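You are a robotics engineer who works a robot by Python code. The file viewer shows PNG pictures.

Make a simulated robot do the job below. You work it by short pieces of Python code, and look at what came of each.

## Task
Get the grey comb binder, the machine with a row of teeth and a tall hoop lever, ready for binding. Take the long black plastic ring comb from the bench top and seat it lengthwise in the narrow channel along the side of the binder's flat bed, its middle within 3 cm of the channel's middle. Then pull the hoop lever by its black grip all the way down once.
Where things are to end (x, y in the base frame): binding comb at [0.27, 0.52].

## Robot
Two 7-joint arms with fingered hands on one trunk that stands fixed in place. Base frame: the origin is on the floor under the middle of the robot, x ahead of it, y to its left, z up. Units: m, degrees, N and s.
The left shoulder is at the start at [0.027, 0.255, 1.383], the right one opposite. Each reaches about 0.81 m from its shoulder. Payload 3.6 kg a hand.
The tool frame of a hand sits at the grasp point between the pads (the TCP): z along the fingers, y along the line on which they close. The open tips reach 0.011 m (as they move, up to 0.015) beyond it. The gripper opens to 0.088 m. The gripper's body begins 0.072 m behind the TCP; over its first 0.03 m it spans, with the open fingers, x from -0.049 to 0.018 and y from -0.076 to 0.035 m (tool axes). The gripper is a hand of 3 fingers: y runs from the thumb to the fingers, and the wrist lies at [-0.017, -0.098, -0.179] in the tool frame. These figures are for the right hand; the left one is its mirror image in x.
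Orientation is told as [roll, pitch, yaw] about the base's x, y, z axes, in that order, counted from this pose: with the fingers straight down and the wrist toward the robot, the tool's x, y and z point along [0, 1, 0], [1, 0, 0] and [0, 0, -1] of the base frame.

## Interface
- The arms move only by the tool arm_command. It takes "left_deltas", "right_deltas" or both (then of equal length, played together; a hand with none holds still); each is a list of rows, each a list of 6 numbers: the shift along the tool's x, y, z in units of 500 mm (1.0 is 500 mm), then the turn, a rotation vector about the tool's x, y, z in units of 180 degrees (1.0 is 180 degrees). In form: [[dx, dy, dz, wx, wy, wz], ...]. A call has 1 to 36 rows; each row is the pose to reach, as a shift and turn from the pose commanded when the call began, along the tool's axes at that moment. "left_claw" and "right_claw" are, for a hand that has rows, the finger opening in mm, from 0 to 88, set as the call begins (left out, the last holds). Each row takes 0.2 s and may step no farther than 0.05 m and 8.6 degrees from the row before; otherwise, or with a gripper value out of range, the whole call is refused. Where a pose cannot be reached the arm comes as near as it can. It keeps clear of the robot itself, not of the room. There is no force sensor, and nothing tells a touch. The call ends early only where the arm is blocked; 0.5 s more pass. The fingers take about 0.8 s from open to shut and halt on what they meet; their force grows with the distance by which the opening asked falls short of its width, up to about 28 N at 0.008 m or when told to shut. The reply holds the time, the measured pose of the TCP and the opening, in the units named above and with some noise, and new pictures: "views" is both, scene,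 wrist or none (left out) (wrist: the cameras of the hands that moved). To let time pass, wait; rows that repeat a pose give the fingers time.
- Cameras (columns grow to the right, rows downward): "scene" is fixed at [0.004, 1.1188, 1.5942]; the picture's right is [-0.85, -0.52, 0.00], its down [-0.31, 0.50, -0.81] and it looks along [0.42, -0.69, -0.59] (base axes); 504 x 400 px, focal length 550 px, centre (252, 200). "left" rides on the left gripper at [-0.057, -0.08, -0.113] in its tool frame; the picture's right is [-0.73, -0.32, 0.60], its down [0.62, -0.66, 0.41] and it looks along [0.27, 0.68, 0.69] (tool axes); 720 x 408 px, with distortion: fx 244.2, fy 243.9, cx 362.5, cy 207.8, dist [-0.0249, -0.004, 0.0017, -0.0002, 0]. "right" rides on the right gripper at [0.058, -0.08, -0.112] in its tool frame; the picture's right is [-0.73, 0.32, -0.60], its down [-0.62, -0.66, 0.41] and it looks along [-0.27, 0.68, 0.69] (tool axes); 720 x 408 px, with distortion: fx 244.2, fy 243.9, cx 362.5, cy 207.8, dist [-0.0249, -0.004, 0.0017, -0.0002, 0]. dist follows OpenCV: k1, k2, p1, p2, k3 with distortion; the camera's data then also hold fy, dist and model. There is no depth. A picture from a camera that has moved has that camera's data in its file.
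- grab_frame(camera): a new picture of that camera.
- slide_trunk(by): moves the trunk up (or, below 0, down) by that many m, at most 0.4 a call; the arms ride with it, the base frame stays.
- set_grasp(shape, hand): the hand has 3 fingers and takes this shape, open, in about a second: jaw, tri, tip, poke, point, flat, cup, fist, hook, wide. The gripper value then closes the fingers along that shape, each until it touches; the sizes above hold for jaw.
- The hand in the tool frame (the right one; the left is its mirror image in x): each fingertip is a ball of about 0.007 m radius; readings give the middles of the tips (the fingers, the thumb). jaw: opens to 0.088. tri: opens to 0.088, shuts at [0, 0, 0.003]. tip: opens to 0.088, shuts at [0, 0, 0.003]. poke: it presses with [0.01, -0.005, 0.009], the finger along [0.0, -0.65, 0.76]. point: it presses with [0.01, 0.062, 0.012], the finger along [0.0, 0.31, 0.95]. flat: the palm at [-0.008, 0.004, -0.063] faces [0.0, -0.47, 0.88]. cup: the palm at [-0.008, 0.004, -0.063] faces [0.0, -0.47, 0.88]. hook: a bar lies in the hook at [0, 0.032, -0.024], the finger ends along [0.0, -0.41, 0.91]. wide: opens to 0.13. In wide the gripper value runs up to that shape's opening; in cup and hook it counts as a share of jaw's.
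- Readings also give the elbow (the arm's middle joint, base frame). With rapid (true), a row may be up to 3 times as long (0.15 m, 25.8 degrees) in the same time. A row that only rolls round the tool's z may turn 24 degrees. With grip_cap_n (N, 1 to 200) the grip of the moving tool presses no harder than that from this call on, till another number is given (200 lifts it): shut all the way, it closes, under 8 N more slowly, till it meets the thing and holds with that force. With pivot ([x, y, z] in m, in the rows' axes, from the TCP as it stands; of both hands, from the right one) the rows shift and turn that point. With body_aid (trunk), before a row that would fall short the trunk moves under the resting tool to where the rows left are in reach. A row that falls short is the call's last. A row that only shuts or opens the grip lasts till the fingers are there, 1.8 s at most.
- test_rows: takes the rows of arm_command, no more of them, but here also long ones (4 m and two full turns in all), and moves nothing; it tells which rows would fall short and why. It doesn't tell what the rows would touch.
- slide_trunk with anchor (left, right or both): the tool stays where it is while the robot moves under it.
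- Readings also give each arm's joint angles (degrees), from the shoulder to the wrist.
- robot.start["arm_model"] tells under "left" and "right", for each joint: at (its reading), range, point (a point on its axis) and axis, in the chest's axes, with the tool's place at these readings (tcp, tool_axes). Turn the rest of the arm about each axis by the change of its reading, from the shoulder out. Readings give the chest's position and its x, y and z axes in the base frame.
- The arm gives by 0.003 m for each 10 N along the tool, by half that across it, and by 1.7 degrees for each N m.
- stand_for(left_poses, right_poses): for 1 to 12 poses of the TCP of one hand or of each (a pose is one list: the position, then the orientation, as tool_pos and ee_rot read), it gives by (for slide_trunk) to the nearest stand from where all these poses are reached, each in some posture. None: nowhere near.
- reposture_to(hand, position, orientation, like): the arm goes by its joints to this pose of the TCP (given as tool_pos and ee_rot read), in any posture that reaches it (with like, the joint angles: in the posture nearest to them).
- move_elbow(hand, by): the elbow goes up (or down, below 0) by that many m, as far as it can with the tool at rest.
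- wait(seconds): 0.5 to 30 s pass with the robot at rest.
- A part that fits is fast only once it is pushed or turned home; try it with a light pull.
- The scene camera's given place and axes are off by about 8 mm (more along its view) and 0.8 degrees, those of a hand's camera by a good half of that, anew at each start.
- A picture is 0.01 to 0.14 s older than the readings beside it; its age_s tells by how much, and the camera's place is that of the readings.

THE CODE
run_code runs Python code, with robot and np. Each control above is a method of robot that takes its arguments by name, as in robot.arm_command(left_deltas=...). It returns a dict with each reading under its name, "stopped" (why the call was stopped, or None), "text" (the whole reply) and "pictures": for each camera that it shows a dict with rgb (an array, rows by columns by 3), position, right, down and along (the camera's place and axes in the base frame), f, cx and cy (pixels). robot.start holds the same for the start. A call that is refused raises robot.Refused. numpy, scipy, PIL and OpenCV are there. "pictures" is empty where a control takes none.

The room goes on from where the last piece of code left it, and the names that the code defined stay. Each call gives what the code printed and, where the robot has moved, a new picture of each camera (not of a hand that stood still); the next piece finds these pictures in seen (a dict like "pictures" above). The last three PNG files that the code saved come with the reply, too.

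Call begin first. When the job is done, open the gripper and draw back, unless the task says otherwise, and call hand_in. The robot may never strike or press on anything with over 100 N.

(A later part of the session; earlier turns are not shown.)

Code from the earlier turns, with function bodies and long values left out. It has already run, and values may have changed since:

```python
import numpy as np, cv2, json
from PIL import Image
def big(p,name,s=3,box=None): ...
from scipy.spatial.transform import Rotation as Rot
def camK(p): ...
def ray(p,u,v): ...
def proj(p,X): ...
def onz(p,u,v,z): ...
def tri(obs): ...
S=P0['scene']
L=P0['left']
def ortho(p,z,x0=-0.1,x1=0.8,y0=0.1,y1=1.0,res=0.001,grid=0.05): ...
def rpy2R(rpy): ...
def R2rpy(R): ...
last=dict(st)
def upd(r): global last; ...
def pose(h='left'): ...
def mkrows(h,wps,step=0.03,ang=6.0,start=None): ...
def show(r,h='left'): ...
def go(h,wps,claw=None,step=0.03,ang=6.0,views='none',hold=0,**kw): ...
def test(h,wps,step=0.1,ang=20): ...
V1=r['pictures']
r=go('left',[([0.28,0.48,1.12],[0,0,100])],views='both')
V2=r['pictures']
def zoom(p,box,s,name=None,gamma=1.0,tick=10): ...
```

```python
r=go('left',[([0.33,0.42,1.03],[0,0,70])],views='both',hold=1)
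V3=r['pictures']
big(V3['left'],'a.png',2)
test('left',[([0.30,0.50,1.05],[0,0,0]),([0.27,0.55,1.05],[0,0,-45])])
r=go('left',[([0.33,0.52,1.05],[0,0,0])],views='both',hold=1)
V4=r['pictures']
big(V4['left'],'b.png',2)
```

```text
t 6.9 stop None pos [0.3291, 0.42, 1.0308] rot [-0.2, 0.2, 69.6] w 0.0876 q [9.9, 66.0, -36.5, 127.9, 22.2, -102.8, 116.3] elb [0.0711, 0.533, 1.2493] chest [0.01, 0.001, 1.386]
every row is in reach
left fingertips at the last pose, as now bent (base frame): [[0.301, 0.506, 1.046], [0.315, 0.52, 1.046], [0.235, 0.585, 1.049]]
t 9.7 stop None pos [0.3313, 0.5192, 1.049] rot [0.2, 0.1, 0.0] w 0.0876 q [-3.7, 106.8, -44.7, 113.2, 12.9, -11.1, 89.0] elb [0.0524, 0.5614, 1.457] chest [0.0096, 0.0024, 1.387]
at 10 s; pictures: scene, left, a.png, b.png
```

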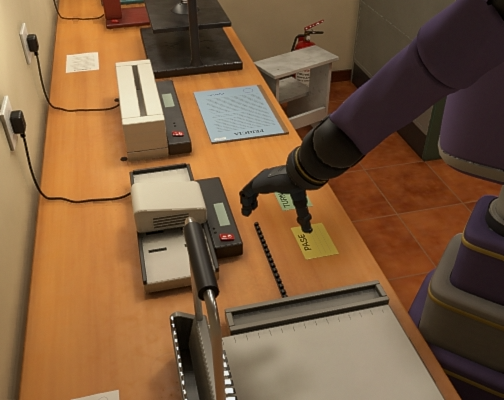

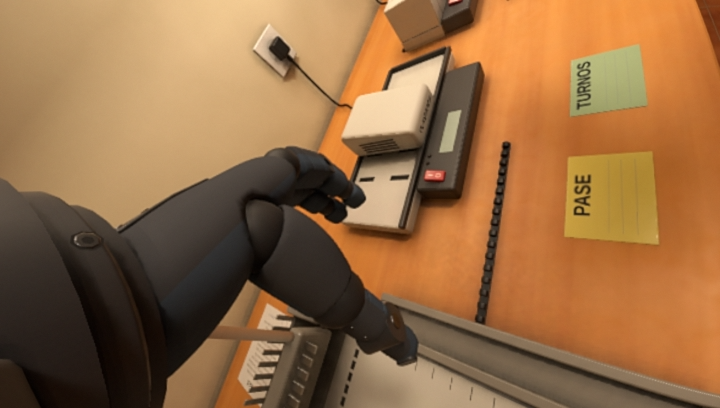

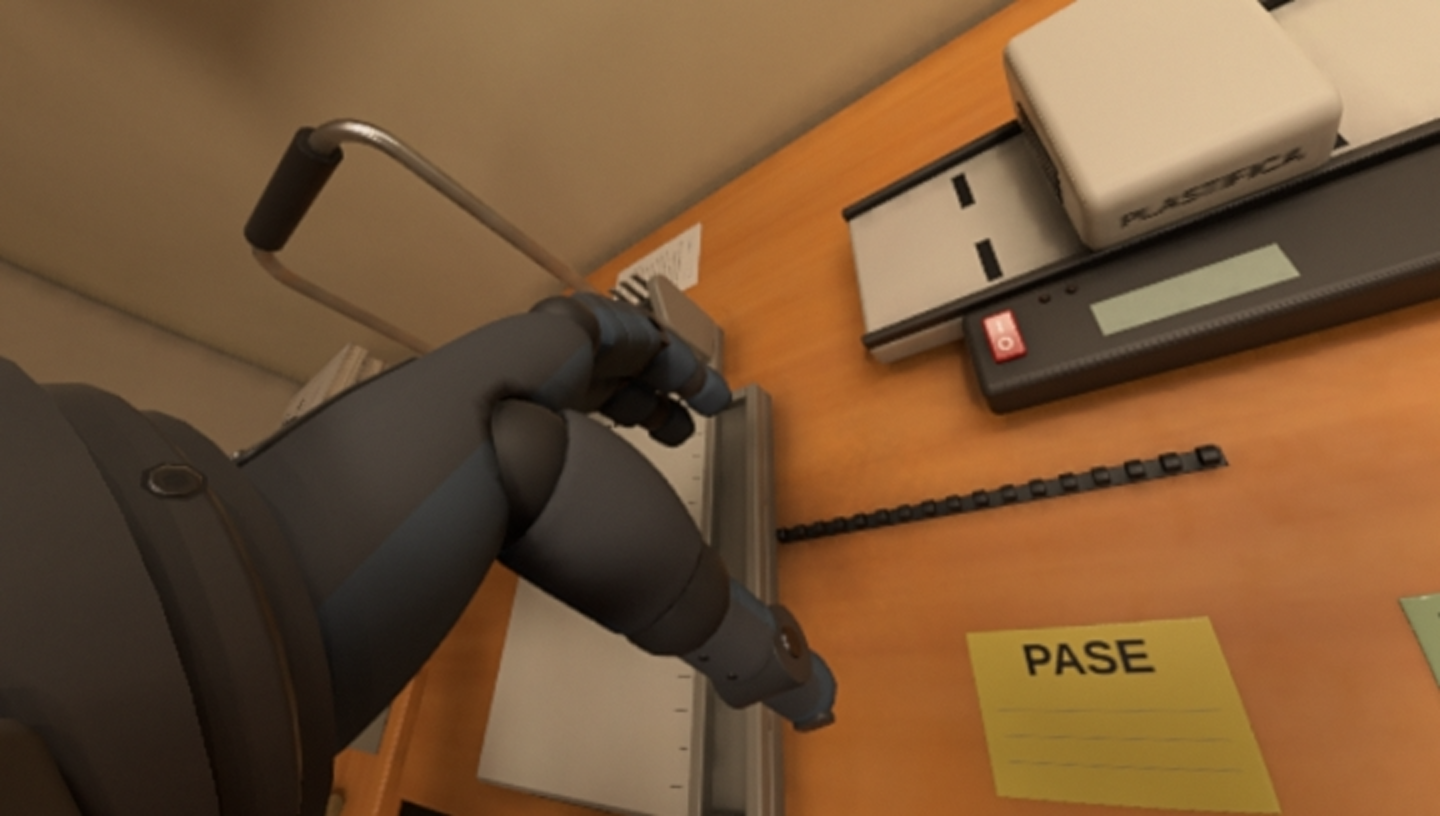

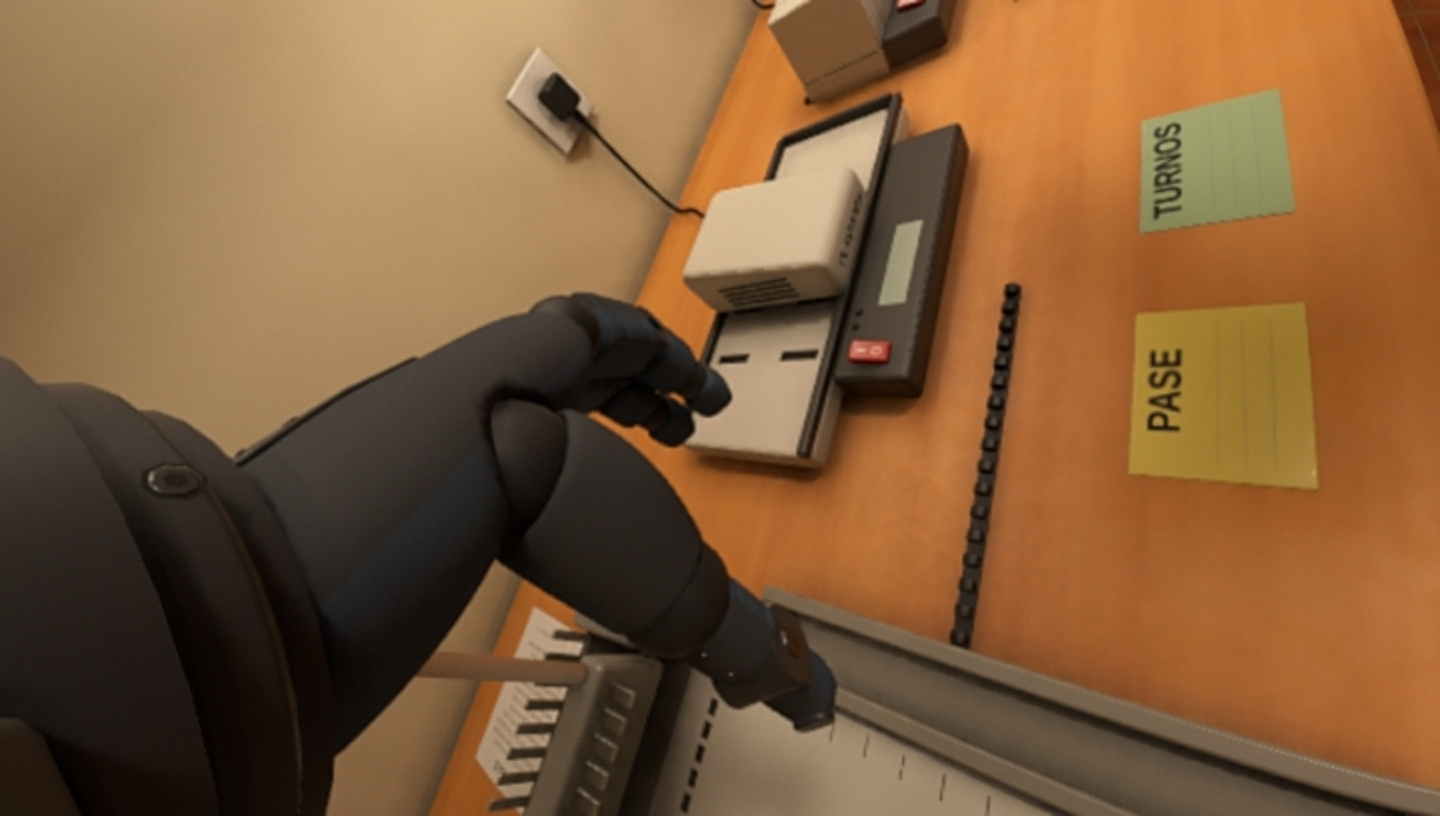

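```python
from scipy.optimize import least_squares
views={'L0':L,'V1':V1['left'],'V2':V2['left'],'V3':V3['left'],'V4':V4['left'],'S':S}
sc={'S':3}
F={
'PA':{'L0':(1063,610),'V1':(1067,646),'V2':(1132,753),'V3':(967,633),'V4':(1129,472),'S':(919,779)},
'PB':{'L0':(1072,509),'V1':(1209,564),'V3':(1208,617),'V4':(1136,314),'S':(873,683)},
'PC':{'L0':(1163,519),'V1':(1322,671),'V3':(1279,812),'V4':(1304,303),'S':(966,668)},
'PD':{'L0':(1157,631),'V1':(1155,758),'V3':(997,795),'V4':(1318,489),'S':(1017,761)},
'TA':{'L0':(1078,452),'V1':(1306,508),'V3':(1399,598),'V4':(1141,233),'S':(848,631)},
'TB':{'L0':(1085,367),'V4':(1143,120),'S':(811,555)},
'TC':{'L0':(1167,366),'V4':(1277,89),'S':(896,542)},
'TD':{'L0':(1165,458),'V1':(1430,608),'V4':(1294,212),'S':(938,619)},
's1':{'L0':(810,493),'V1':(901,326),'V2':(1420,298),'V3':(963,190),'V4':(733,358),'S':(472,750)},
's2':{'L0':(859,501),'V1':(946,370),'V2':(1403,415),'V3':(989,260),'V4':(799,355)},
'sw':{'L0':(909,513),'V1':(987,420),'V2':(1372,528),'V3':(1004,335),'V4':(870,351),'S':(680,710)},
'plug':{'L0':(668,274),'V4':(558,96),'S':(54,366)},
'g1':{'V2':(705,22),'V3':(322,147),'L0':(556,780)},
'g2':{'V2':(597,82),'V3':(264,235),'S':(625,878)},
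'paper':{'V2':(1011,139),'V3':(700,223),'V4':(534,606),'S':(356,1171)},
}
def obs_of(F):
    O=[]
    for k,d in F.items():
        for v,(a,b) in d.items():
            s=sc.get(v,2);O.append((k,v,a/s-0.5,b/s-0.5))
    return O
def corr(p,x):
    q=dict(p);R=np.array([p['right'],p['down'],p['along']],float).T
    q['position']=np.array(p['position'])+R@x[:3]
    R2=R@Rot.from_rotvec(x[3:6]).as_matrix()
    q['right'],q['down'],q['along']=R2.T
    return q
def BA(F,skip=()):
    F={k:v for k,v in F.items() if k not in skip}
    O=obs_of(F);names=list(F)
    X0=np.array([tri([(views[v],u,w) for k,v,u,w in O if k==n])[0] for n in names])
    vn=[v for v in views if v!='S']
    def cams(x):
        d={'S':corr(S,x[6:12])}
        for i,v in enumerate(vn): d[v]=corr(views[v],x[:6]+x[12+6*i:18+6*i])
        return d
    n0=12+6*len(vn)
    def res(x):
        C=cams(x);X=x[n0:].reshape(-1,3);r=[]
        for k,v,u,w in O: r+=list((proj(C[v],X[names.index(k)])[0]-[u,w])/0.6)
        r+=list(x[:3]/0.003)+list(x[3:6]/0.006)+list(x[6:9]/0.007)+list(x[9:12]/0.012)
        for i in range(len(vn)): r+=list(x[12+6*i:15+6*i]/0.0006)+list(x[15+6*i:18+6*i]/0.002)
        return np.array(r)
    s=least_squares(res,np.r_[np.zeros(n0),X0.ravel()],loss='soft_l1')
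    x=s.x;print('hand',x[:3],np.degrees(x[3:6]),'scene',x[6:9],np.degrees(x[9:12]))
    r=s.fun[:2*len(O)].reshape(-1,2)*0.6
    for i,n in enumerate(names): print(n,x[n0:].reshape(-1,3)[i],{O[j][1]:round(float(np.linalg.norm(r[j])),1) for j in range(len(O)) if O[j][0]==n})
    return x,cams(x)
xb,C=BA(F,skip=('g1','g2'))
```

```text
hand [ 0.0021  0.001  -0.0014] [-0.2051 -0.093  -0.5023] scene [-0.0095 -0.0041 -0.    ] [-1.1014  0.1835  0.4458]
PA [0.3337 0.3889 0.8445] {'L0': 0.2, 'V1': 0.4, 'V2': 0.1, 'V3': 0.2, 'V4': 0.4, 'S': 0.3}
PB [0.4046 0.3192 0.8449] {'L0': 0.4, 'V1': 0.4, 'V3': 0.4, 'V4': 0.3, 'S': 0.2}
PC [0.3555 0.2699 0.845 ] {'L0': 0.7, 'V1': 0.4, 'V3': 0.2, 'V4': 0.0, 'S': 0.1}
PD [0.2847 0.3395 0.8443] {'L0': 0.7, 'V1': 0.4, 'V3': 0.4, 'V4': 0.1, 'S': 0.3}
TA [0.4477 0.276  0.8448] {'L0': 0.3, 'V1': 0.6, 'V3': 0.5, 'V4': 0.3, 'S': 0.2}
TB [0.5188 0.2059 0.8453] {'L0': 0.3, 'V4': 0.2, 'S': 0.3}
TC [0.4699 0.1573 0.8448] {'L0': 0.1, 'V4': 0.1, 'S': 0.2}
TD [0.3999 0.2255 0.8418] {'L0': 0.4, 'V1': 0.3, 'V4': 0.0, 'S': 0.3}
s1 [0.5779 0.5428 0.8754] {'L0': 0.3, 'V1': 0.2, 'V2': 0.2, 'V3': 0.3, 'V4': 0.4, 'S': 1.0}
s2 [0.5284 0.4928 0.8747] {'L0': 0.3, 'V1': 0.3, 'V2': 0.2, 'V3': 0.1, 'V4': 0.2}
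sw [0.4782 0.4502 0.8848] {'L0': 0.4, 'V1': 0.5, 'V2': 0.4, 'V3': 0.2, 'V4': 0.6, 'S': 0.8}
plug [0.9322 0.5243 1.0474] {'L0': 0.2, 'V4': 0.3, 'S': 0.2}
paper [0.5098 0.8494 0.8624] {'V2': 3.2, 'V3': 1.4, 'V4': 1.0, 'S': 51.6}
at 10 s; pictures: none, as the robot has not moved
```

```python
xb,C=BA(F,skip=('g1','g2','paper'))
def fix(p): return corr(p,xb[:6])
def fixS(p): return corr(p,xb[6:12])
U=np.array([1,-1,0])/2**.5;W=np.array([1,1,0])/2**.5
def uw(X): X=np.array(X);return np.array([X@U,X@W,X[2]])
def xyz(u,w,z): return u*U+w*W+np.array([0,0,z])
def orthoB(p,z,u0,u1,w0,w1,res=0.0005,grid=0.02,gamma=0.8):
    us=np.arange(u0,u1,res);ws=np.arange(w1,w0,-res)
    Wg,Ug=np.meshgrid(ws,us,indexing='ij')
    Pw=Ug[...,None]*U+Wg[...,None]*W+np.array([0,0,z]);Pw=Pw.reshape(-1,3)
    K,d,R,c=camK(p)
    Xc=(Pw-c)@R
    x=Xc[:,0]/Xc[:,2];y=Xc[:,1]/Xc[:,2];r2=x*x+y*y
    k=1+d[0]*r2+d[1]*r2*r2
    xd=x*k+2*d[2]*x*y+d[3]*(r2+2*x*x);yd=y*k+d[2]*(r2+2*y*y)+2*d[3]*x*y
    u=K[0,0]*xd+K[0,2];v=K[1,1]*yd+K[1,2]
    bad=(Xc[:,2]<=0.01)|(r2>4.5);u[bad]=-10;v[bad]=-10
    im=cv2.remap(np.asarray(p['rgb']),u.reshape(Ug.shape).astype(np.float32),v.reshape(Ug.shape).astype(np.float32),cv2.INTER_CUBIC)
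    im=(255*(im/255.)**gamma).astype(np.uint8).copy()
    for g in np.arange(np.ceil(w0/grid)*grid,w1,grid):
        r=int(round((w1-g)/res));cv2.line(im,(0,r),(10,r),(0,255,255),1);cv2.putText(im,'%.2f'%g,(12,r+4),0,0.35,(0,255,255),1)
    for g in np.arange(np.ceil(u0/grid)*grid,u1,grid):
        cc=int(round((g-u0)/res));cv2.line(im,(cc,0),(cc,10),(0,255,255),1);cv2.putText(im,'%d'%round(g*100),(cc-10,22),0,0.35,(0,255,255),1)
    return im
def T(obs):
    X,e=tri([(C[v],a,b) for v,a,b in obs]);print(X,'uw',uw(X),np.round(e,4));return X
print('channel outer far corner top');T([('V2',508,198.3),('V1',400,254.5),('V3',378,192),('L0',423,331.5),('V4',382.5,294),('S',225.3,309.5)])
print('channel outer near corner top');T([('V2',434,395.5),('L0',597,398),('S',378.5,280.3)])
print('comb right end');T([('V1',575,228.5),('V3',604,227.5),('L0',499.5,238),('V4',506,144.5),('S',256,224)])
print('comb left end');T([('V1',440,313.5),('V3',391.5,267.5),('V2',488,278)])
print('grip');g1=T([('V2',349,9),('V3',160.5,73),('L0',277.5,389.5)]);g2=T([('V2',296,41),('V3',132,117),('S',208,292)])
Image.fromarray(np.hstack([orthoB(C[v],0.865,-0.23,-0.11,0.38,0.74) for v in ['V1','V2','V3','V4','L0','S']])).save('a.png')
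Image.fromarray(np.vstack([orthoB(C[v],0.85,-0.18,0.14,0.53,0.61,res=0.0003) for v in ['V1','V2','V3','V4','S']])).save('b.png')
```

```text
hand [ 0.0014  0.0005 -0.0022] [-0.0936  0.014  -0.3082] scene [-0.003   0.0006  0.0016] [-0.8537 -0.0873  0.491 ]
PA [0.3334 0.3888 0.8449] {'L0': 0.2, 'V1': 0.3, 'V2': 0.1, 'V3': 0.3, 'V4': 0.3, 'S': 0.5}
PB [0.4043 0.3187 0.8452] {'L0': 0.5, 'V1': 0.4, 'V3': 0.4, 'V4': 0.4, 'S': 0.3}
PC [0.3549 0.2695 0.8454] {'L0': 0.6, 'V1': 0.4, 'V3': 0.3, 'V4': 0.1, 'S': 0.1}
PD [0.2843 0.3396 0.845 ] {'L0': 0.7, 'V1': 0.4, 'V3': 0.4, 'V4': 0.2, 'S': 0.2}
TA [0.4474 0.2752 0.8449] {'L0': 0.3, 'V1': 0.6, 'V3': 0.4, 'V4': 0.3, 'S': 0.3}
TB [0.5187 0.2046 0.8452] {'L0': 0.3, 'V4': 0.2, 'S': 0.2}
TC [0.4695 0.1562 0.8447] {'L0': 0.2, 'V4': 0.1, 'S': 0.3}
TD [0.3993 0.2248 0.8421] {'L0': 0.4, 'V1': 0.2, 'V4': 0.0, 'S': 0.1}
s1 [0.579  0.5418 0.8755] {'L0': 0.3, 'V1': 0.2, 'V2': 0.2, 'V3': 0.3, 'V4': 0.2, 'S': 0.0}
s2 [0.5294 0.4923 0.8744] {'L0': 0.2, 'V1': 0.2, 'V2': 0.2, 'V3': 0.1, 'V4': 0.2}
sw [0.4786 0.4495 0.885 ] {'L0': 0.4, 'V1': 0.5, 'V2': 0.3, 'V3': 0.3, 'V4': 0.5, 'S': 0.1}
plug [0.9333 0.5225 1.0475] {'L0': 0.4, 'V4': 0.3, 'S': 0.1}
channel outer far corner top
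[0.384  0.5996 0.8723] uw [-0.1525  0.6956  0.8723] [0.0015 0.0011 0.0012 0.0011 0.001  0.0014]
channel outer near corner top
[0.1841 0.3981 0.8705] uw [-0.1513  0.4117  0.8705] [0.0013 0.0008 0.0022]
comb right end
[0.4699 0.3501 0.8491] uw [0.0847 0.5798 0.8491] [0.0006 0.0004 0.0007 0.0005 0.0002]
comb left end
[0.306  0.516  0.8428] uw [-0.1486  0.5812  0.8428] [0.0006 0.0005 0.0004]
grip
[0.3427 0.7217 1.1586] uw [-0.268   0.7527  1.1586] [0.0007 0.0009 0.0005]
[0.264  0.7956 1.1595] uw [-0.3759  0.7492  1.1595] [0.0009 0.0016 0.0014]
at 10 s; pictures: a.png, b.png
```

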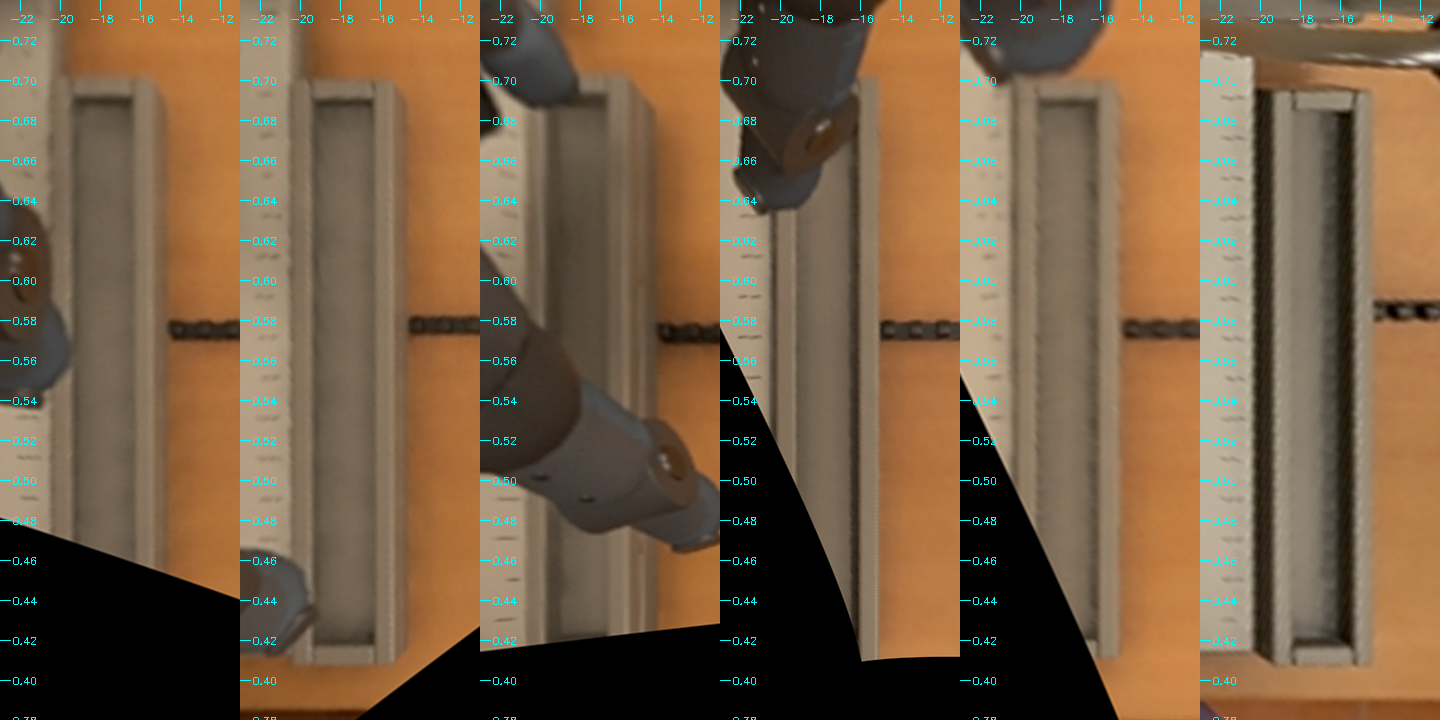

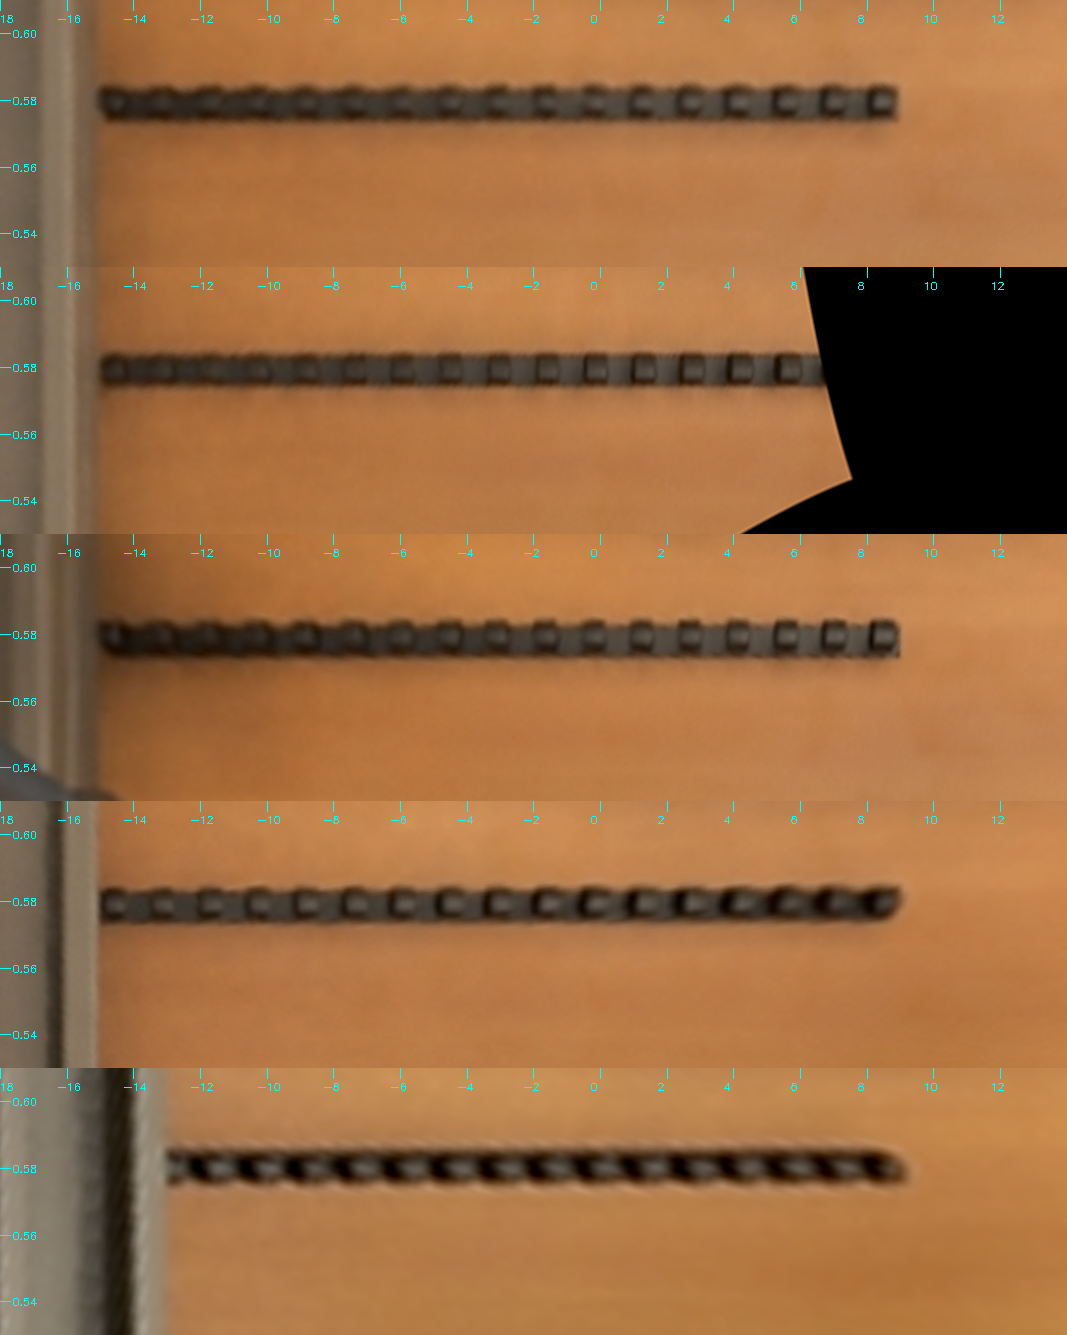

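```python
print('lam corner',uw(onz(C['V1'],500.5,236,0.845)),uw(onz(C['V4'],460,198,0.845)))
print('bed');T([('V3',239,388.5),('V2',0,0)][:1]+[('V3',239,388.5)]) if False else None
Image.fromarray(np.hstack([orthoB(C[v],z,-0.24,-0.14,0.40,0.70,res=0.0004) for z in (0.872,0.882) for v in ['V2','V4','S']])).save('a.png')
cm=xyz(-0.0305,0.5793,0.849);print(cm)
r=go('left',[(xyz(-0.0305,0.5793,0.95),[0,0,45])],hold=1)
for c in (60,40,30,20,12,0):
    r=upd(robot.arm_command(left_deltas=[[0]*6]*3,left_claw=c,views='both' if c==0 else 'none'))
    print(c,r['left_width'],r['left_fingertips'])
V5=r['pictures']
zoom(V5['scene'],(200,130,380,300),6,'b.png',0.7);
```

```text
lam corner [0.0046 0.6317 0.845 ] [0.004  0.6299 0.845 ]
bed
[0.3881 0.4312 0.849 ]
t 11.8 stop None pos [0.3897, 0.4318, 0.951] rot [0.0, -0.4, 45.2] w 0.0876 q [4.8, 57.7, -32.9, 109.1, 11.1, -74.1, 89.0] elb [0.0644, 0.5094, 1.2096] chest [0.0095, 0.0019, 1.3871]
60 0.0606 [[-0.0099, 0.0368, 0.0044], [0.0103, 0.0379, 0.0041], [0.0001, -0.0371, 0.003]]
40 0.0392 [[-0.0097, 0.0272, 0.0031], [0.0101, 0.0272, 0.0025], [-0.0004, -0.0286, 0.002]]
30 0.0284 [[-0.0099, 0.022, 0.0039], [0.0104, 0.0218, 0.0035], [0.0, -0.0218, 0.0027]]
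20 0.0196 [[-0.0104, 0.0164, 0.0028], [0.0092, 0.0165, 0.0028], [-0.0006, -0.0171, 0.0018]]
12 0.009 [[-0.01, 0.0129, 0.0033], [0.0097, 0.0132, 0.0032], [0.0004, -0.0128, 0.003]]
0 0.0002 [[-0.01, 0.0029, 0.0027], [0.0105, 0.003, 0.0014], [-0.0001, 0.0009, 0.0006]]
at 19 s; pictures: scene, left, a.png, b.png
```

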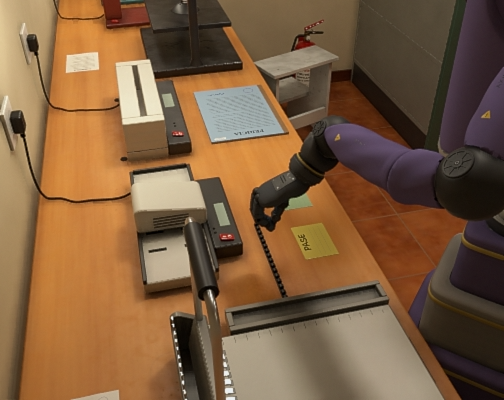

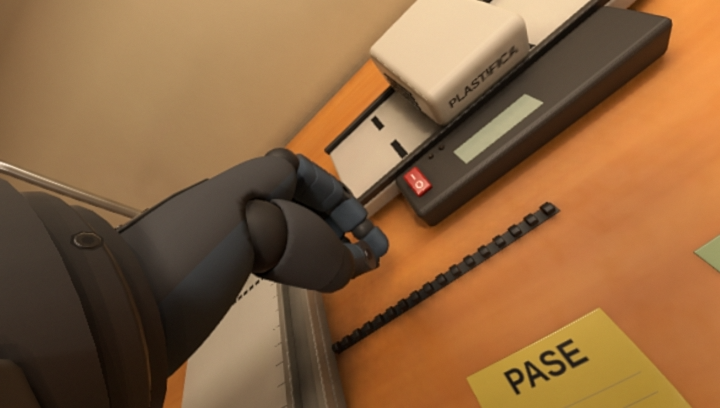

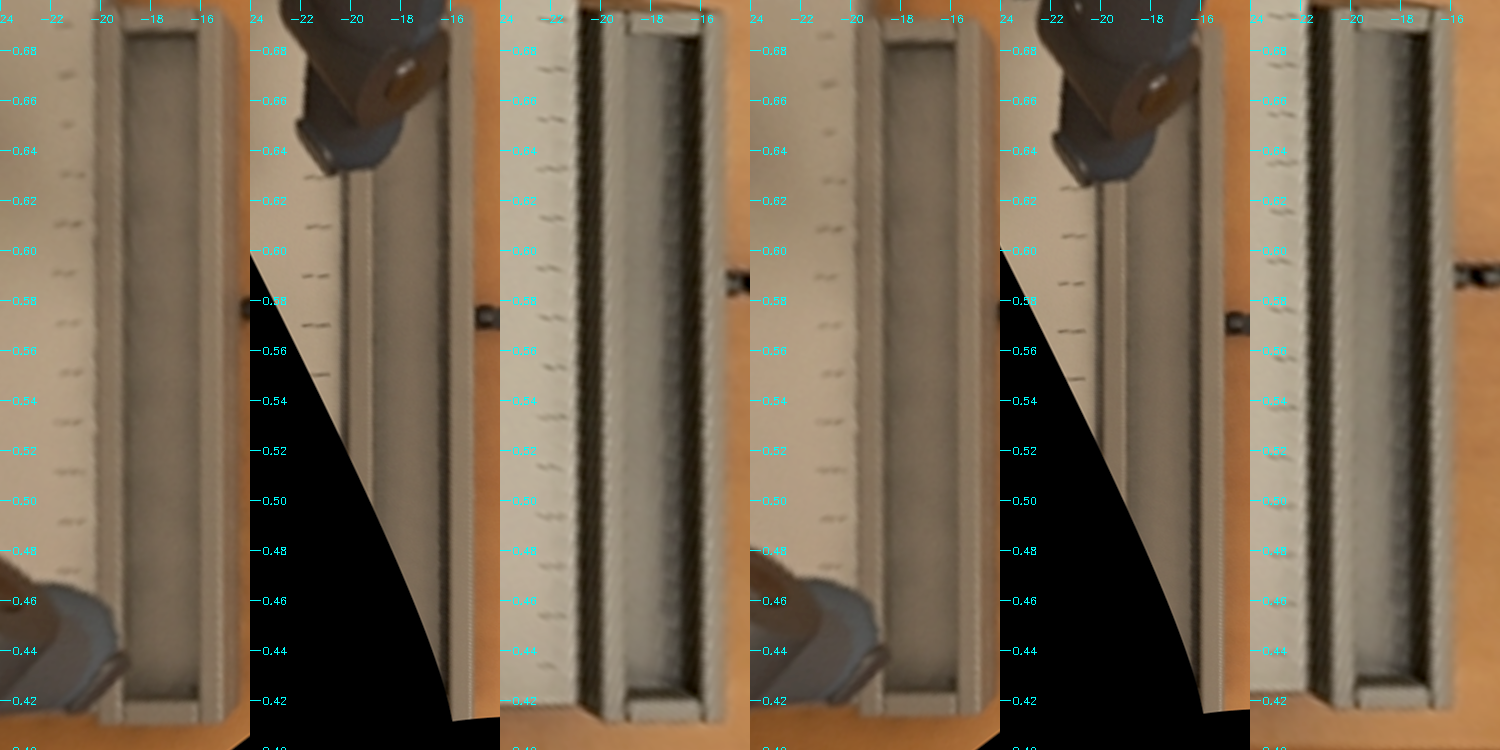

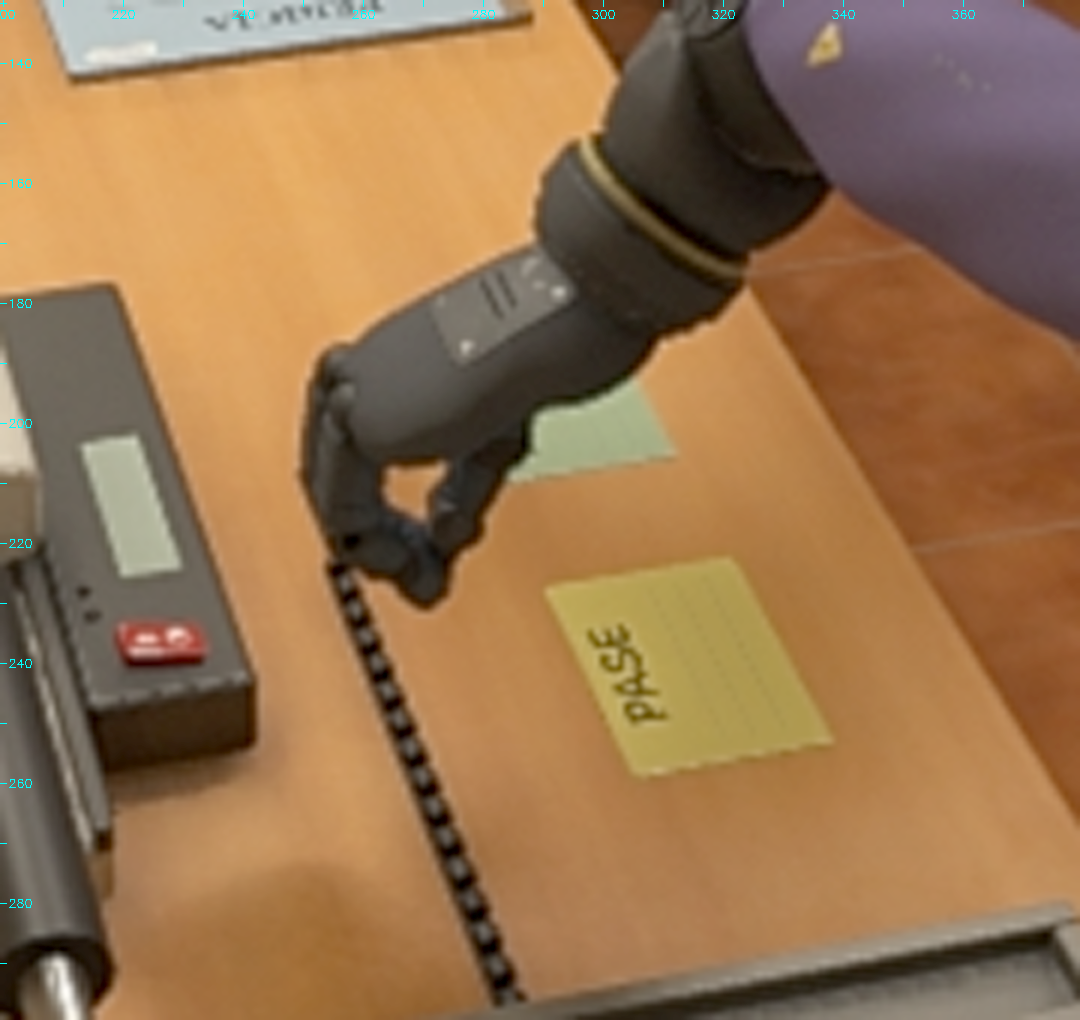

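```python
r=go('left',[(xyz(-0.0305,0.5793,0.95),[0,0,45])],claw=30,hold=3)
r=go('left',[(xyz(-0.0305,0.5793,0.875),[0,0,45])],step=0.015,hold=2,views='both')
print(uw(pose()[0]),r['left_fingertips'])
V6=r['pictures']
Image.fromarray(np.vstack([orthoB(fix(p),0.849,-0.18,0.14,0.53,0.63,res=0.0003) for p in [V5['left'],V6['left']]])).save('b.png')
zoom(V6['left'],(300,120,700,340),3,'a.png',0.7);
```

```text
t 20.5 stop None pos [0.3877, 0.4316, 0.9494] rot [0.2, 0.1, 45.1] w 0.0297 q [4.7, 57.8, -32.9, 109.0, 11.7, -74.0, 88.7] elb [0.0644, 0.5094, 1.2096] chest [0.01, 0.0024, 1.3866]
t 22.0 stop None pos [0.3876, 0.4306, 0.8738] rot [-0.5, 0.0, 45.0] w 0.0304 q [4.2, 49.4, -35.8, 95.3, 3.7, -64.2, 89.6] elb [0.0599, 0.4776, 1.1735] chest [0.01, 0.0023, 1.3866]
[-0.0304  0.5786  0.8738] [[-0.0093, 0.0226, 0.0032], [0.0102, 0.0216, 0.0033], [0.0001, -0.0241, 0.0017]]
at 22 s; pictures: scene, left, b.png, a.png
```

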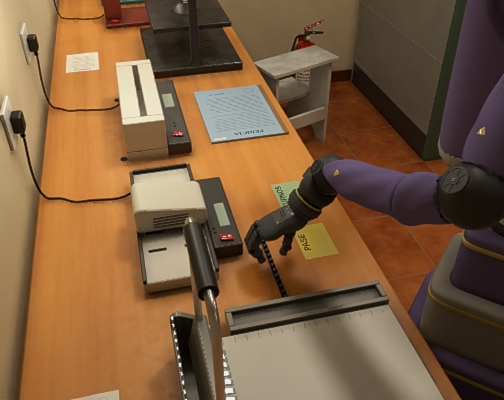

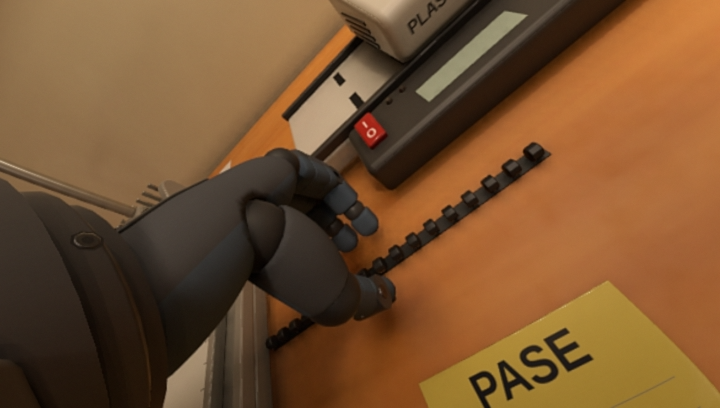

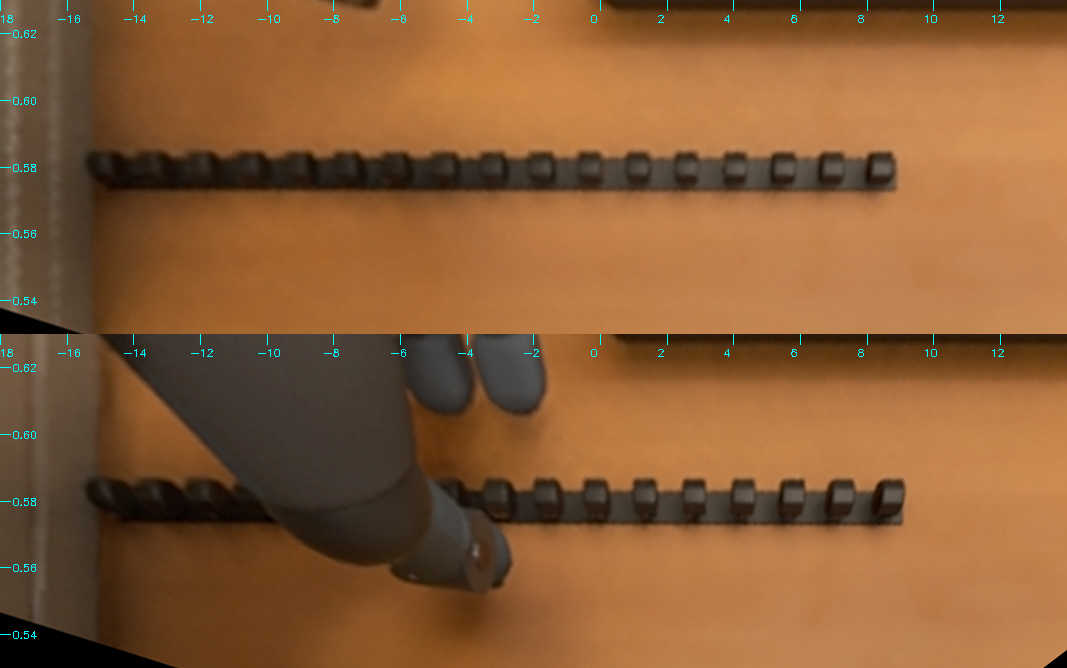

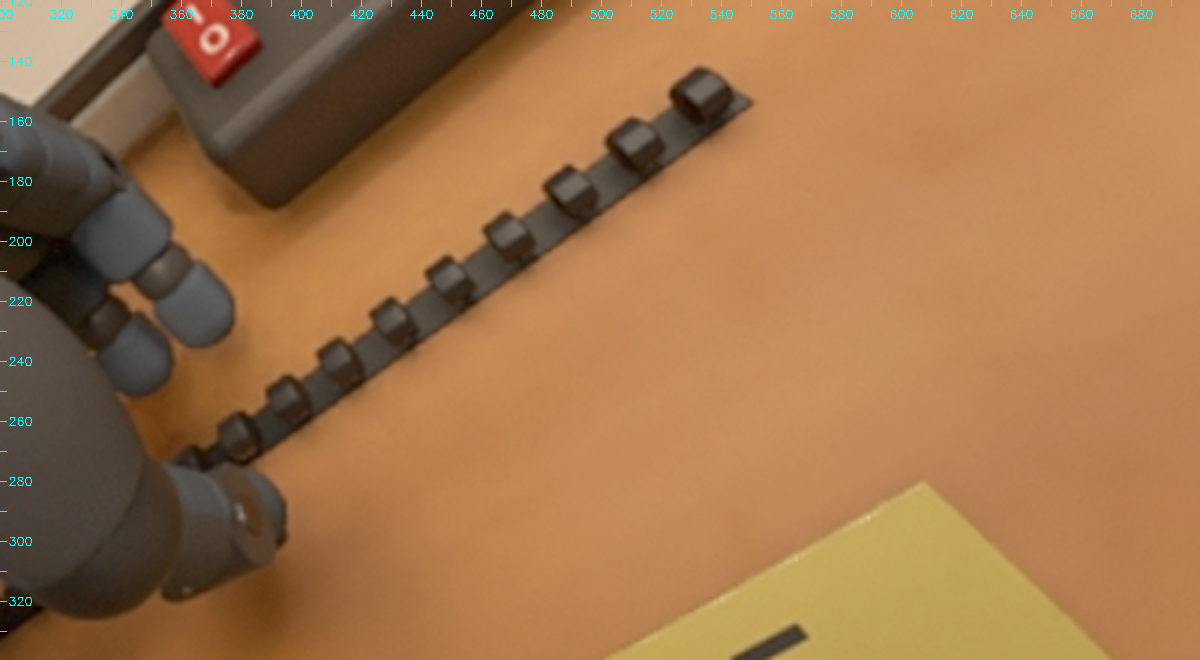

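```python
def avgpose(h='left',n=5):
    ps=[];Rs=[];ft=[]
    for i in range(n):
        r=robot.grab_frame(camera=h)
        if h+'_tool_pos' not in r: r=robot.wait(seconds=0.5)
        ps.append(r[h+'_tool_pos']);Rs.append(rpy2R(r[h+'_ee_rot']));ft.append(r[h+'_fingertips'])
    upd(r)
    p=np.mean(ps,0);R=Rot.from_matrix(Rs).mean().as_matrix()
    last[h+'_tool_pos']=p;last[h+'_ee_rot']=R2rpy(R)
    print('avg uw',uw(p),'sd',np.std(ps,0),'rpy',R2rpy(R),'tips',np.mean(ft,0).round(4).tolist(),'w',r[h+'_width'])
    return r
avgpose()
for z in (0.862,0.858,0.856):
    r=go('left',[(xyz(-0.0305,0.579,z),[0,0,45])],step=0.008,hold=1)
    r=avgpose()
V7=r['pictures']
zoom(V7['left'],(250,120,650,360),3,'a.png',0.7);
```

```text
avg uw [-0.0303  0.5786  0.8742] sd [0. 0. 0.] rpy [-0.42  0.   45.1 ] tips [[-0.0093, 0.0226, 0.0032], [0.0102, 0.0216, 0.0033], [0.0001, -0.0241, 0.0017]] w 0.0304
t 25.4 stop None pos [0.388, 0.4305, 0.8628] rot [-0.1, 0.0, 44.6] w 0.0305 q [4.7, 47.8, -36.5, 92.2, 2.5, -62.4, 89.1] elb [0.0625, 0.4742, 1.1669] chest [0.0099, 0.0022, 1.3867]
avg uw [-0.0291  0.5793  0.862 ] sd [0.0012 0.0005 0.0007] rpy [-0.08  0.04 44.6 ] tips [[-0.0093, 0.0226, 0.0032], [0.0102, 0.0216, 0.0033], [-0.0001, -0.0234, 0.0023]] w 0.0308
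t 28.4 stop None pos [0.3894, 0.4309, 0.8618] rot [-0.2, 0.0, 45.1] w 0.031 q [4.7, 47.6, -36.3, 91.9, 2.5, -62.3, 89.3] elb [0.0634, 0.4726, 1.1651] chest [0.0091, 0.0007, 1.3869]
avg uw [-0.0292  0.5802  0.8624] sd [0.0007 0.0002 0.0002] rpy [-0.14    0.14   45.0201] tips [[-0.0096, 0.0219, 0.0033], [0.0101, 0.0218, 0.0037], [0.0, -0.0234, 0.0025]] w 0.0286
t 31.8 stop None pos [0.39, 0.4307, 0.8606] rot [-0.2, -0.4, 45.0] w 0.0308 q [4.7, 47.5, -36.2, 91.7, 1.9, -62.1, 89.5] elb [0.0642, 0.4745, 1.1658] chest [0.0093, 0.0009, 1.3881]
avg uw [-0.0288  0.5798  0.8616] sd [0.0001 0.0001 0.0006] rpy [-0.28   -0.18   45.0001] tips [[-0.01, 0.0226, 0.0029], [0.0102, 0.0229, 0.0031], [0.0003, -0.023, 0.002]] w 0.0305
Traceback (most recent call last):
  File "code13", line 18, in <module>
    zoom(V7['left'],(250,120,650,360),3,'a.png',0.7);
         ~~^^^^^^^^
KeyError: 'left'
at 34 s; pictures: scene, left
```

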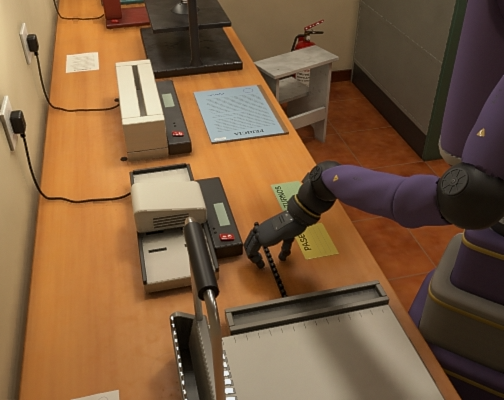

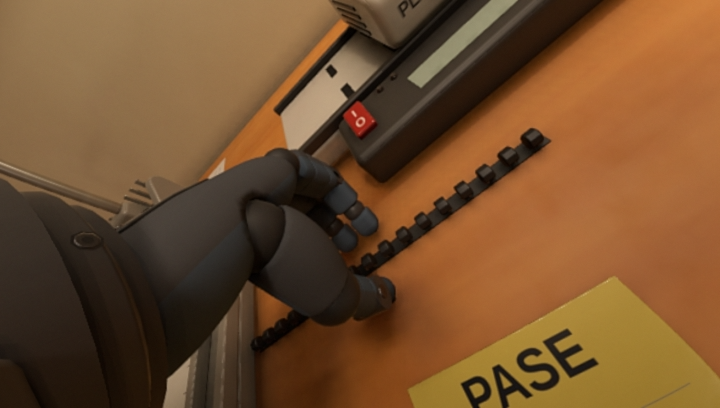

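```python
V7=dict(seen)
print({k:v for k,v in V7['left'].items() if k!='rgb'})
r=upd(robot.arm_command(left_deltas=[[0,0,-0.01,0,0,0]]*2));print(r['text'])
r=robot.grab_frame(camera='left');print(r.keys())
zoom(V7['left'],(250,120,650,400),3,'a.png',0.7);
zoom(V7['scene'],(220,190,340,300),8,'b.png',0.7);
def subpix(p,u,v,win=4):
    g=cv2.cvtColor(np.asarray(p['rgb']),cv2.COLOR_RGB2LAB)[...,1].astype(np.float32)
    c=cv2.cornerSubPix(g,np.array([[[u,v]]],np.float32),(win,win),(-1,-1),(3,40,0.01));return c[0,0]
for nm,pts in (('PA',[(V5,467,378),(V6,418,383),(V7,408,388)]),('PB',[(V5,600,308),(V6,607,280),(V7,613,276)])):
    o=[]
    for V,a,b in pts:
        s=subpix(V['left'],a,b);o.append((fix(V['left']),*s));print(nm,s,onz(fix(V['left']),*s,0.845))
    for v,(a,b) in F[nm].items():
        if v!='S': o.append((C[v],a/2-.5,b/2-.5))
    print(tri(o))
```

```text
{'position': array([0.374 , 0.3339, 0.9757]), 'right': array([ 0.2973, -0.7468, -0.5949]), 'down': array([-0.909 , -0.0309, -0.4157]), 'along': array([ 0.2921,  0.6643, -0.688 ]), 'f': 244.2, 'cx': 362.5, 'cy': 207.8, 'fy': 243.9, 'dist': array([-0.0249, -0.004 ,  0.0017, -0.0002,  0.    ]), 'model': 'radial', 'age_s': 0.031}
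t: 35.1
left_tool_pos: [0.3894, 0.4319, 0.862]
left_ee_rot: [0.0, 0.0, 45.2]
left_width: 0.0284
left_shape: jaw
left_fingertips: [[-0.0099, 0.0229, 0.0044], [0.0101, 0.0228, 0.0041], [-0.001, -0.0233, 0.004]]
left_joint angles: [4.6, 47.7, -36.1, 92.1, 2.5, -62.6, 89.2]
left_elbow: [0.0659, 0.4731, 1.1653]
right_tool_pos: [0.4062, 0.0751, 1.2885]
right_ee_rot: [-0.2, 0.1, 0.0]
right_width: 0.0876
right_shape: jaw
right_fingertips: [[0.0103, 0.051, 0.0032], [-0.0096, 0.0512, 0.0035], [-0.0002, -0.0518, 0.0006]]
right_joint angles: [101.5, 0.6, -84.6, 100.8, -115.4, 99.3, -83.2]
right_elbow: [0.3333, -0.2318, 1.4491]
left joints allow a turn about the tool's z of: [60.0, -150.0]
trunk travel left (down, up): [-0.525, 0.232]
chest position: [0.0097, 0.0008, 1.3867]
chest axes: [[0.9998, 0.0, -0.0184], [0.0, 1.0, -0.0007], [0.0184, 0.0007, 0.9998]]
dict_keys(['stopped', 'text', 'taken', 'pictures'])
PA [465.7391 377.23  ] [0.3324 0.3899 0.845 ]
PA [418.3341 382.9698] [0.3345 0.3893 0.845 ]
PA [406.8334 388.6938] [0.3337 0.3903 0.845 ]
(array([0.3335, 0.389 , 0.8459]), [0.001066657111976189, 0.001185463589963193, 0.000974179498496541, 0.0005470537303212282, 0.0006717152302246739, 9.505966220606059e-05, 0.00041738187339064234, 0.00013113885000864742])
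PB [598.7812 306.7961] [0.4033 0.3189 0.845 ]
PB [607.1403 279.6493] [0.4054 0.318  0.845 ]
PB [614.0199 275.1868] [0.4056 0.3183 0.845 ]
(array([0.4043, 0.3188, 0.8455]), [0.001098431209322533, 0.0012021785609848833, 0.0012092622795207492, 0.0009218837850104, 0.0005646661834903894, 0.00039253131585714225, 0.0002830168830825871])
at 35 s; pictures: scene, a.png, b.png
```

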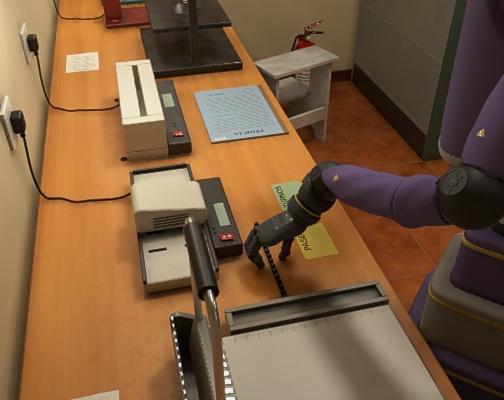

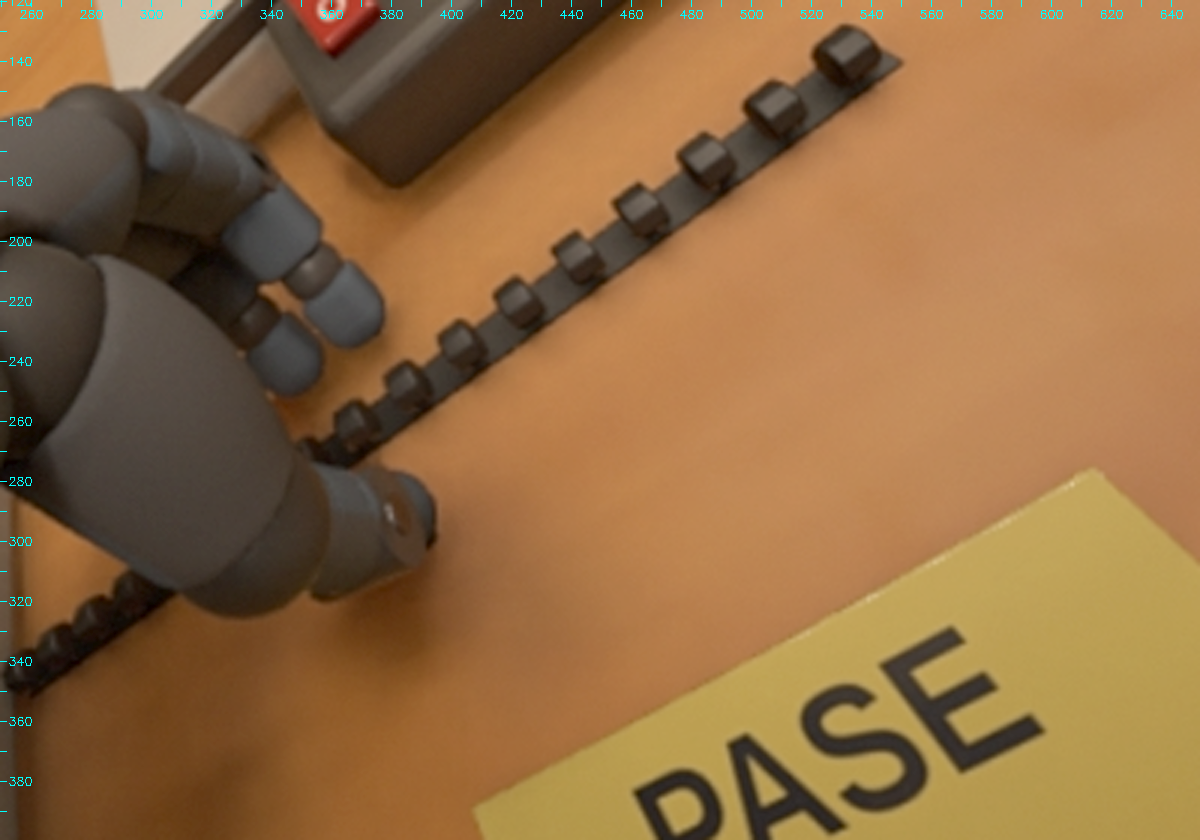

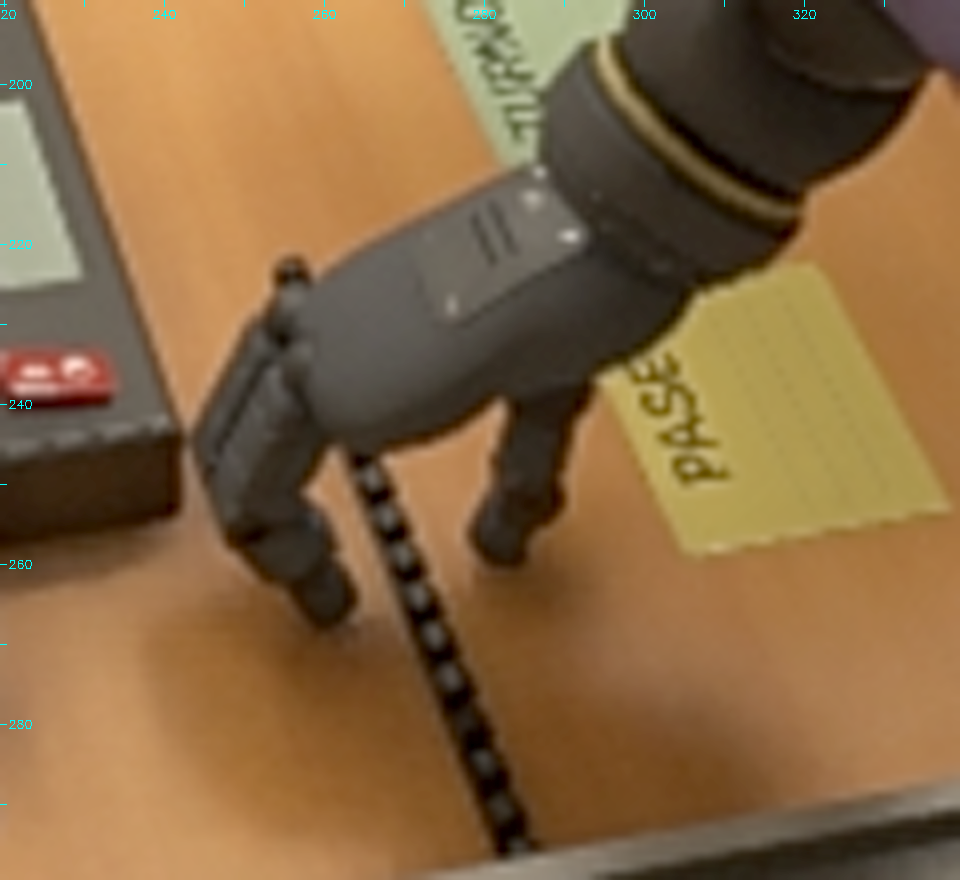

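```python
def avgpose(h='left',n=3):
    ps=[];Rs=[];ft=[]
    for i in range(n):
        r=robot.wait(seconds=0.5)
        ps.append(r[h+'_tool_pos']);Rs.append(rpy2R(r[h+'_ee_rot']));ft.append(r[h+'_fingertips'])
    upd(r)
    p=np.mean(ps,0);R=Rot.from_matrix(Rs).mean().as_matrix()
    last[h+'_tool_pos']=p;last[h+'_ee_rot']=R2rpy(R)
    print('avg uw',uw(p),'rpy',R2rpy(R).round(2),'tips',np.mean(ft,0).round(4).tolist(),'w',r[h+'_width'],'chest',r['chest position'],r['chest axes'][2])
    return r
avgpose()
r=upd(robot.arm_command(left_deltas=[[0,0,-0.02,0,0,0]]*2));avgpose()
r=upd(robot.arm_command(left_deltas=[[0,0,-0.01,0,0,0]]*2));avgpose()
r=upd(robot.arm_command(left_deltas=[[0,0,0.006,0,0,0]]*2));avgpose();
```

```text
avg uw [-0.0301  0.5801  0.8617] rpy [ 0.07 -0.17 45.1 ] tips [[-0.0101, 0.0212, 0.0028], [0.0099, 0.0216, 0.0029], [-0.0003, -0.0234, 0.0026]] w 0.0299 chest [0.0098, 0.0008, 1.3867] [0.0184, 0.0007, 0.9998]
avg uw [-0.031   0.5782  0.8672] rpy [ 0.3  0.  45. ] tips [[-0.0095, 0.0215, 0.0037], [0.0098, 0.0219, 0.004], [-0.0002, -0.025, 0.0039]] w 0.0292 chest [0.0102, 0.0023, 1.3861] [0.0189, 0.0013, 0.9998]
avg uw [-0.0305  0.5784  0.873 ] rpy [ 0.3 -0.1 45. ] tips [[-0.0095, 0.0215, 0.0037], [0.0098, 0.0219, 0.004], [-0.0002, -0.025, 0.0039]] w 0.0292 chest [0.0102, 0.0023, 1.3861] [0.0189, 0.0013, 0.9998]
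avg uw [-0.0326  0.5773  0.8712] rpy [ 0.3 -0.1 45. ] tips [[-0.0095, 0.0215, 0.0037], [0.0098, 0.0219, 0.004], [-0.0002, -0.025, 0.0039]] w 0.0292 chest [0.0102, 0.0023, 1.3861] [0.0189, 0.0013, 0.9998]
at 43 s; pictures: scene, left
```

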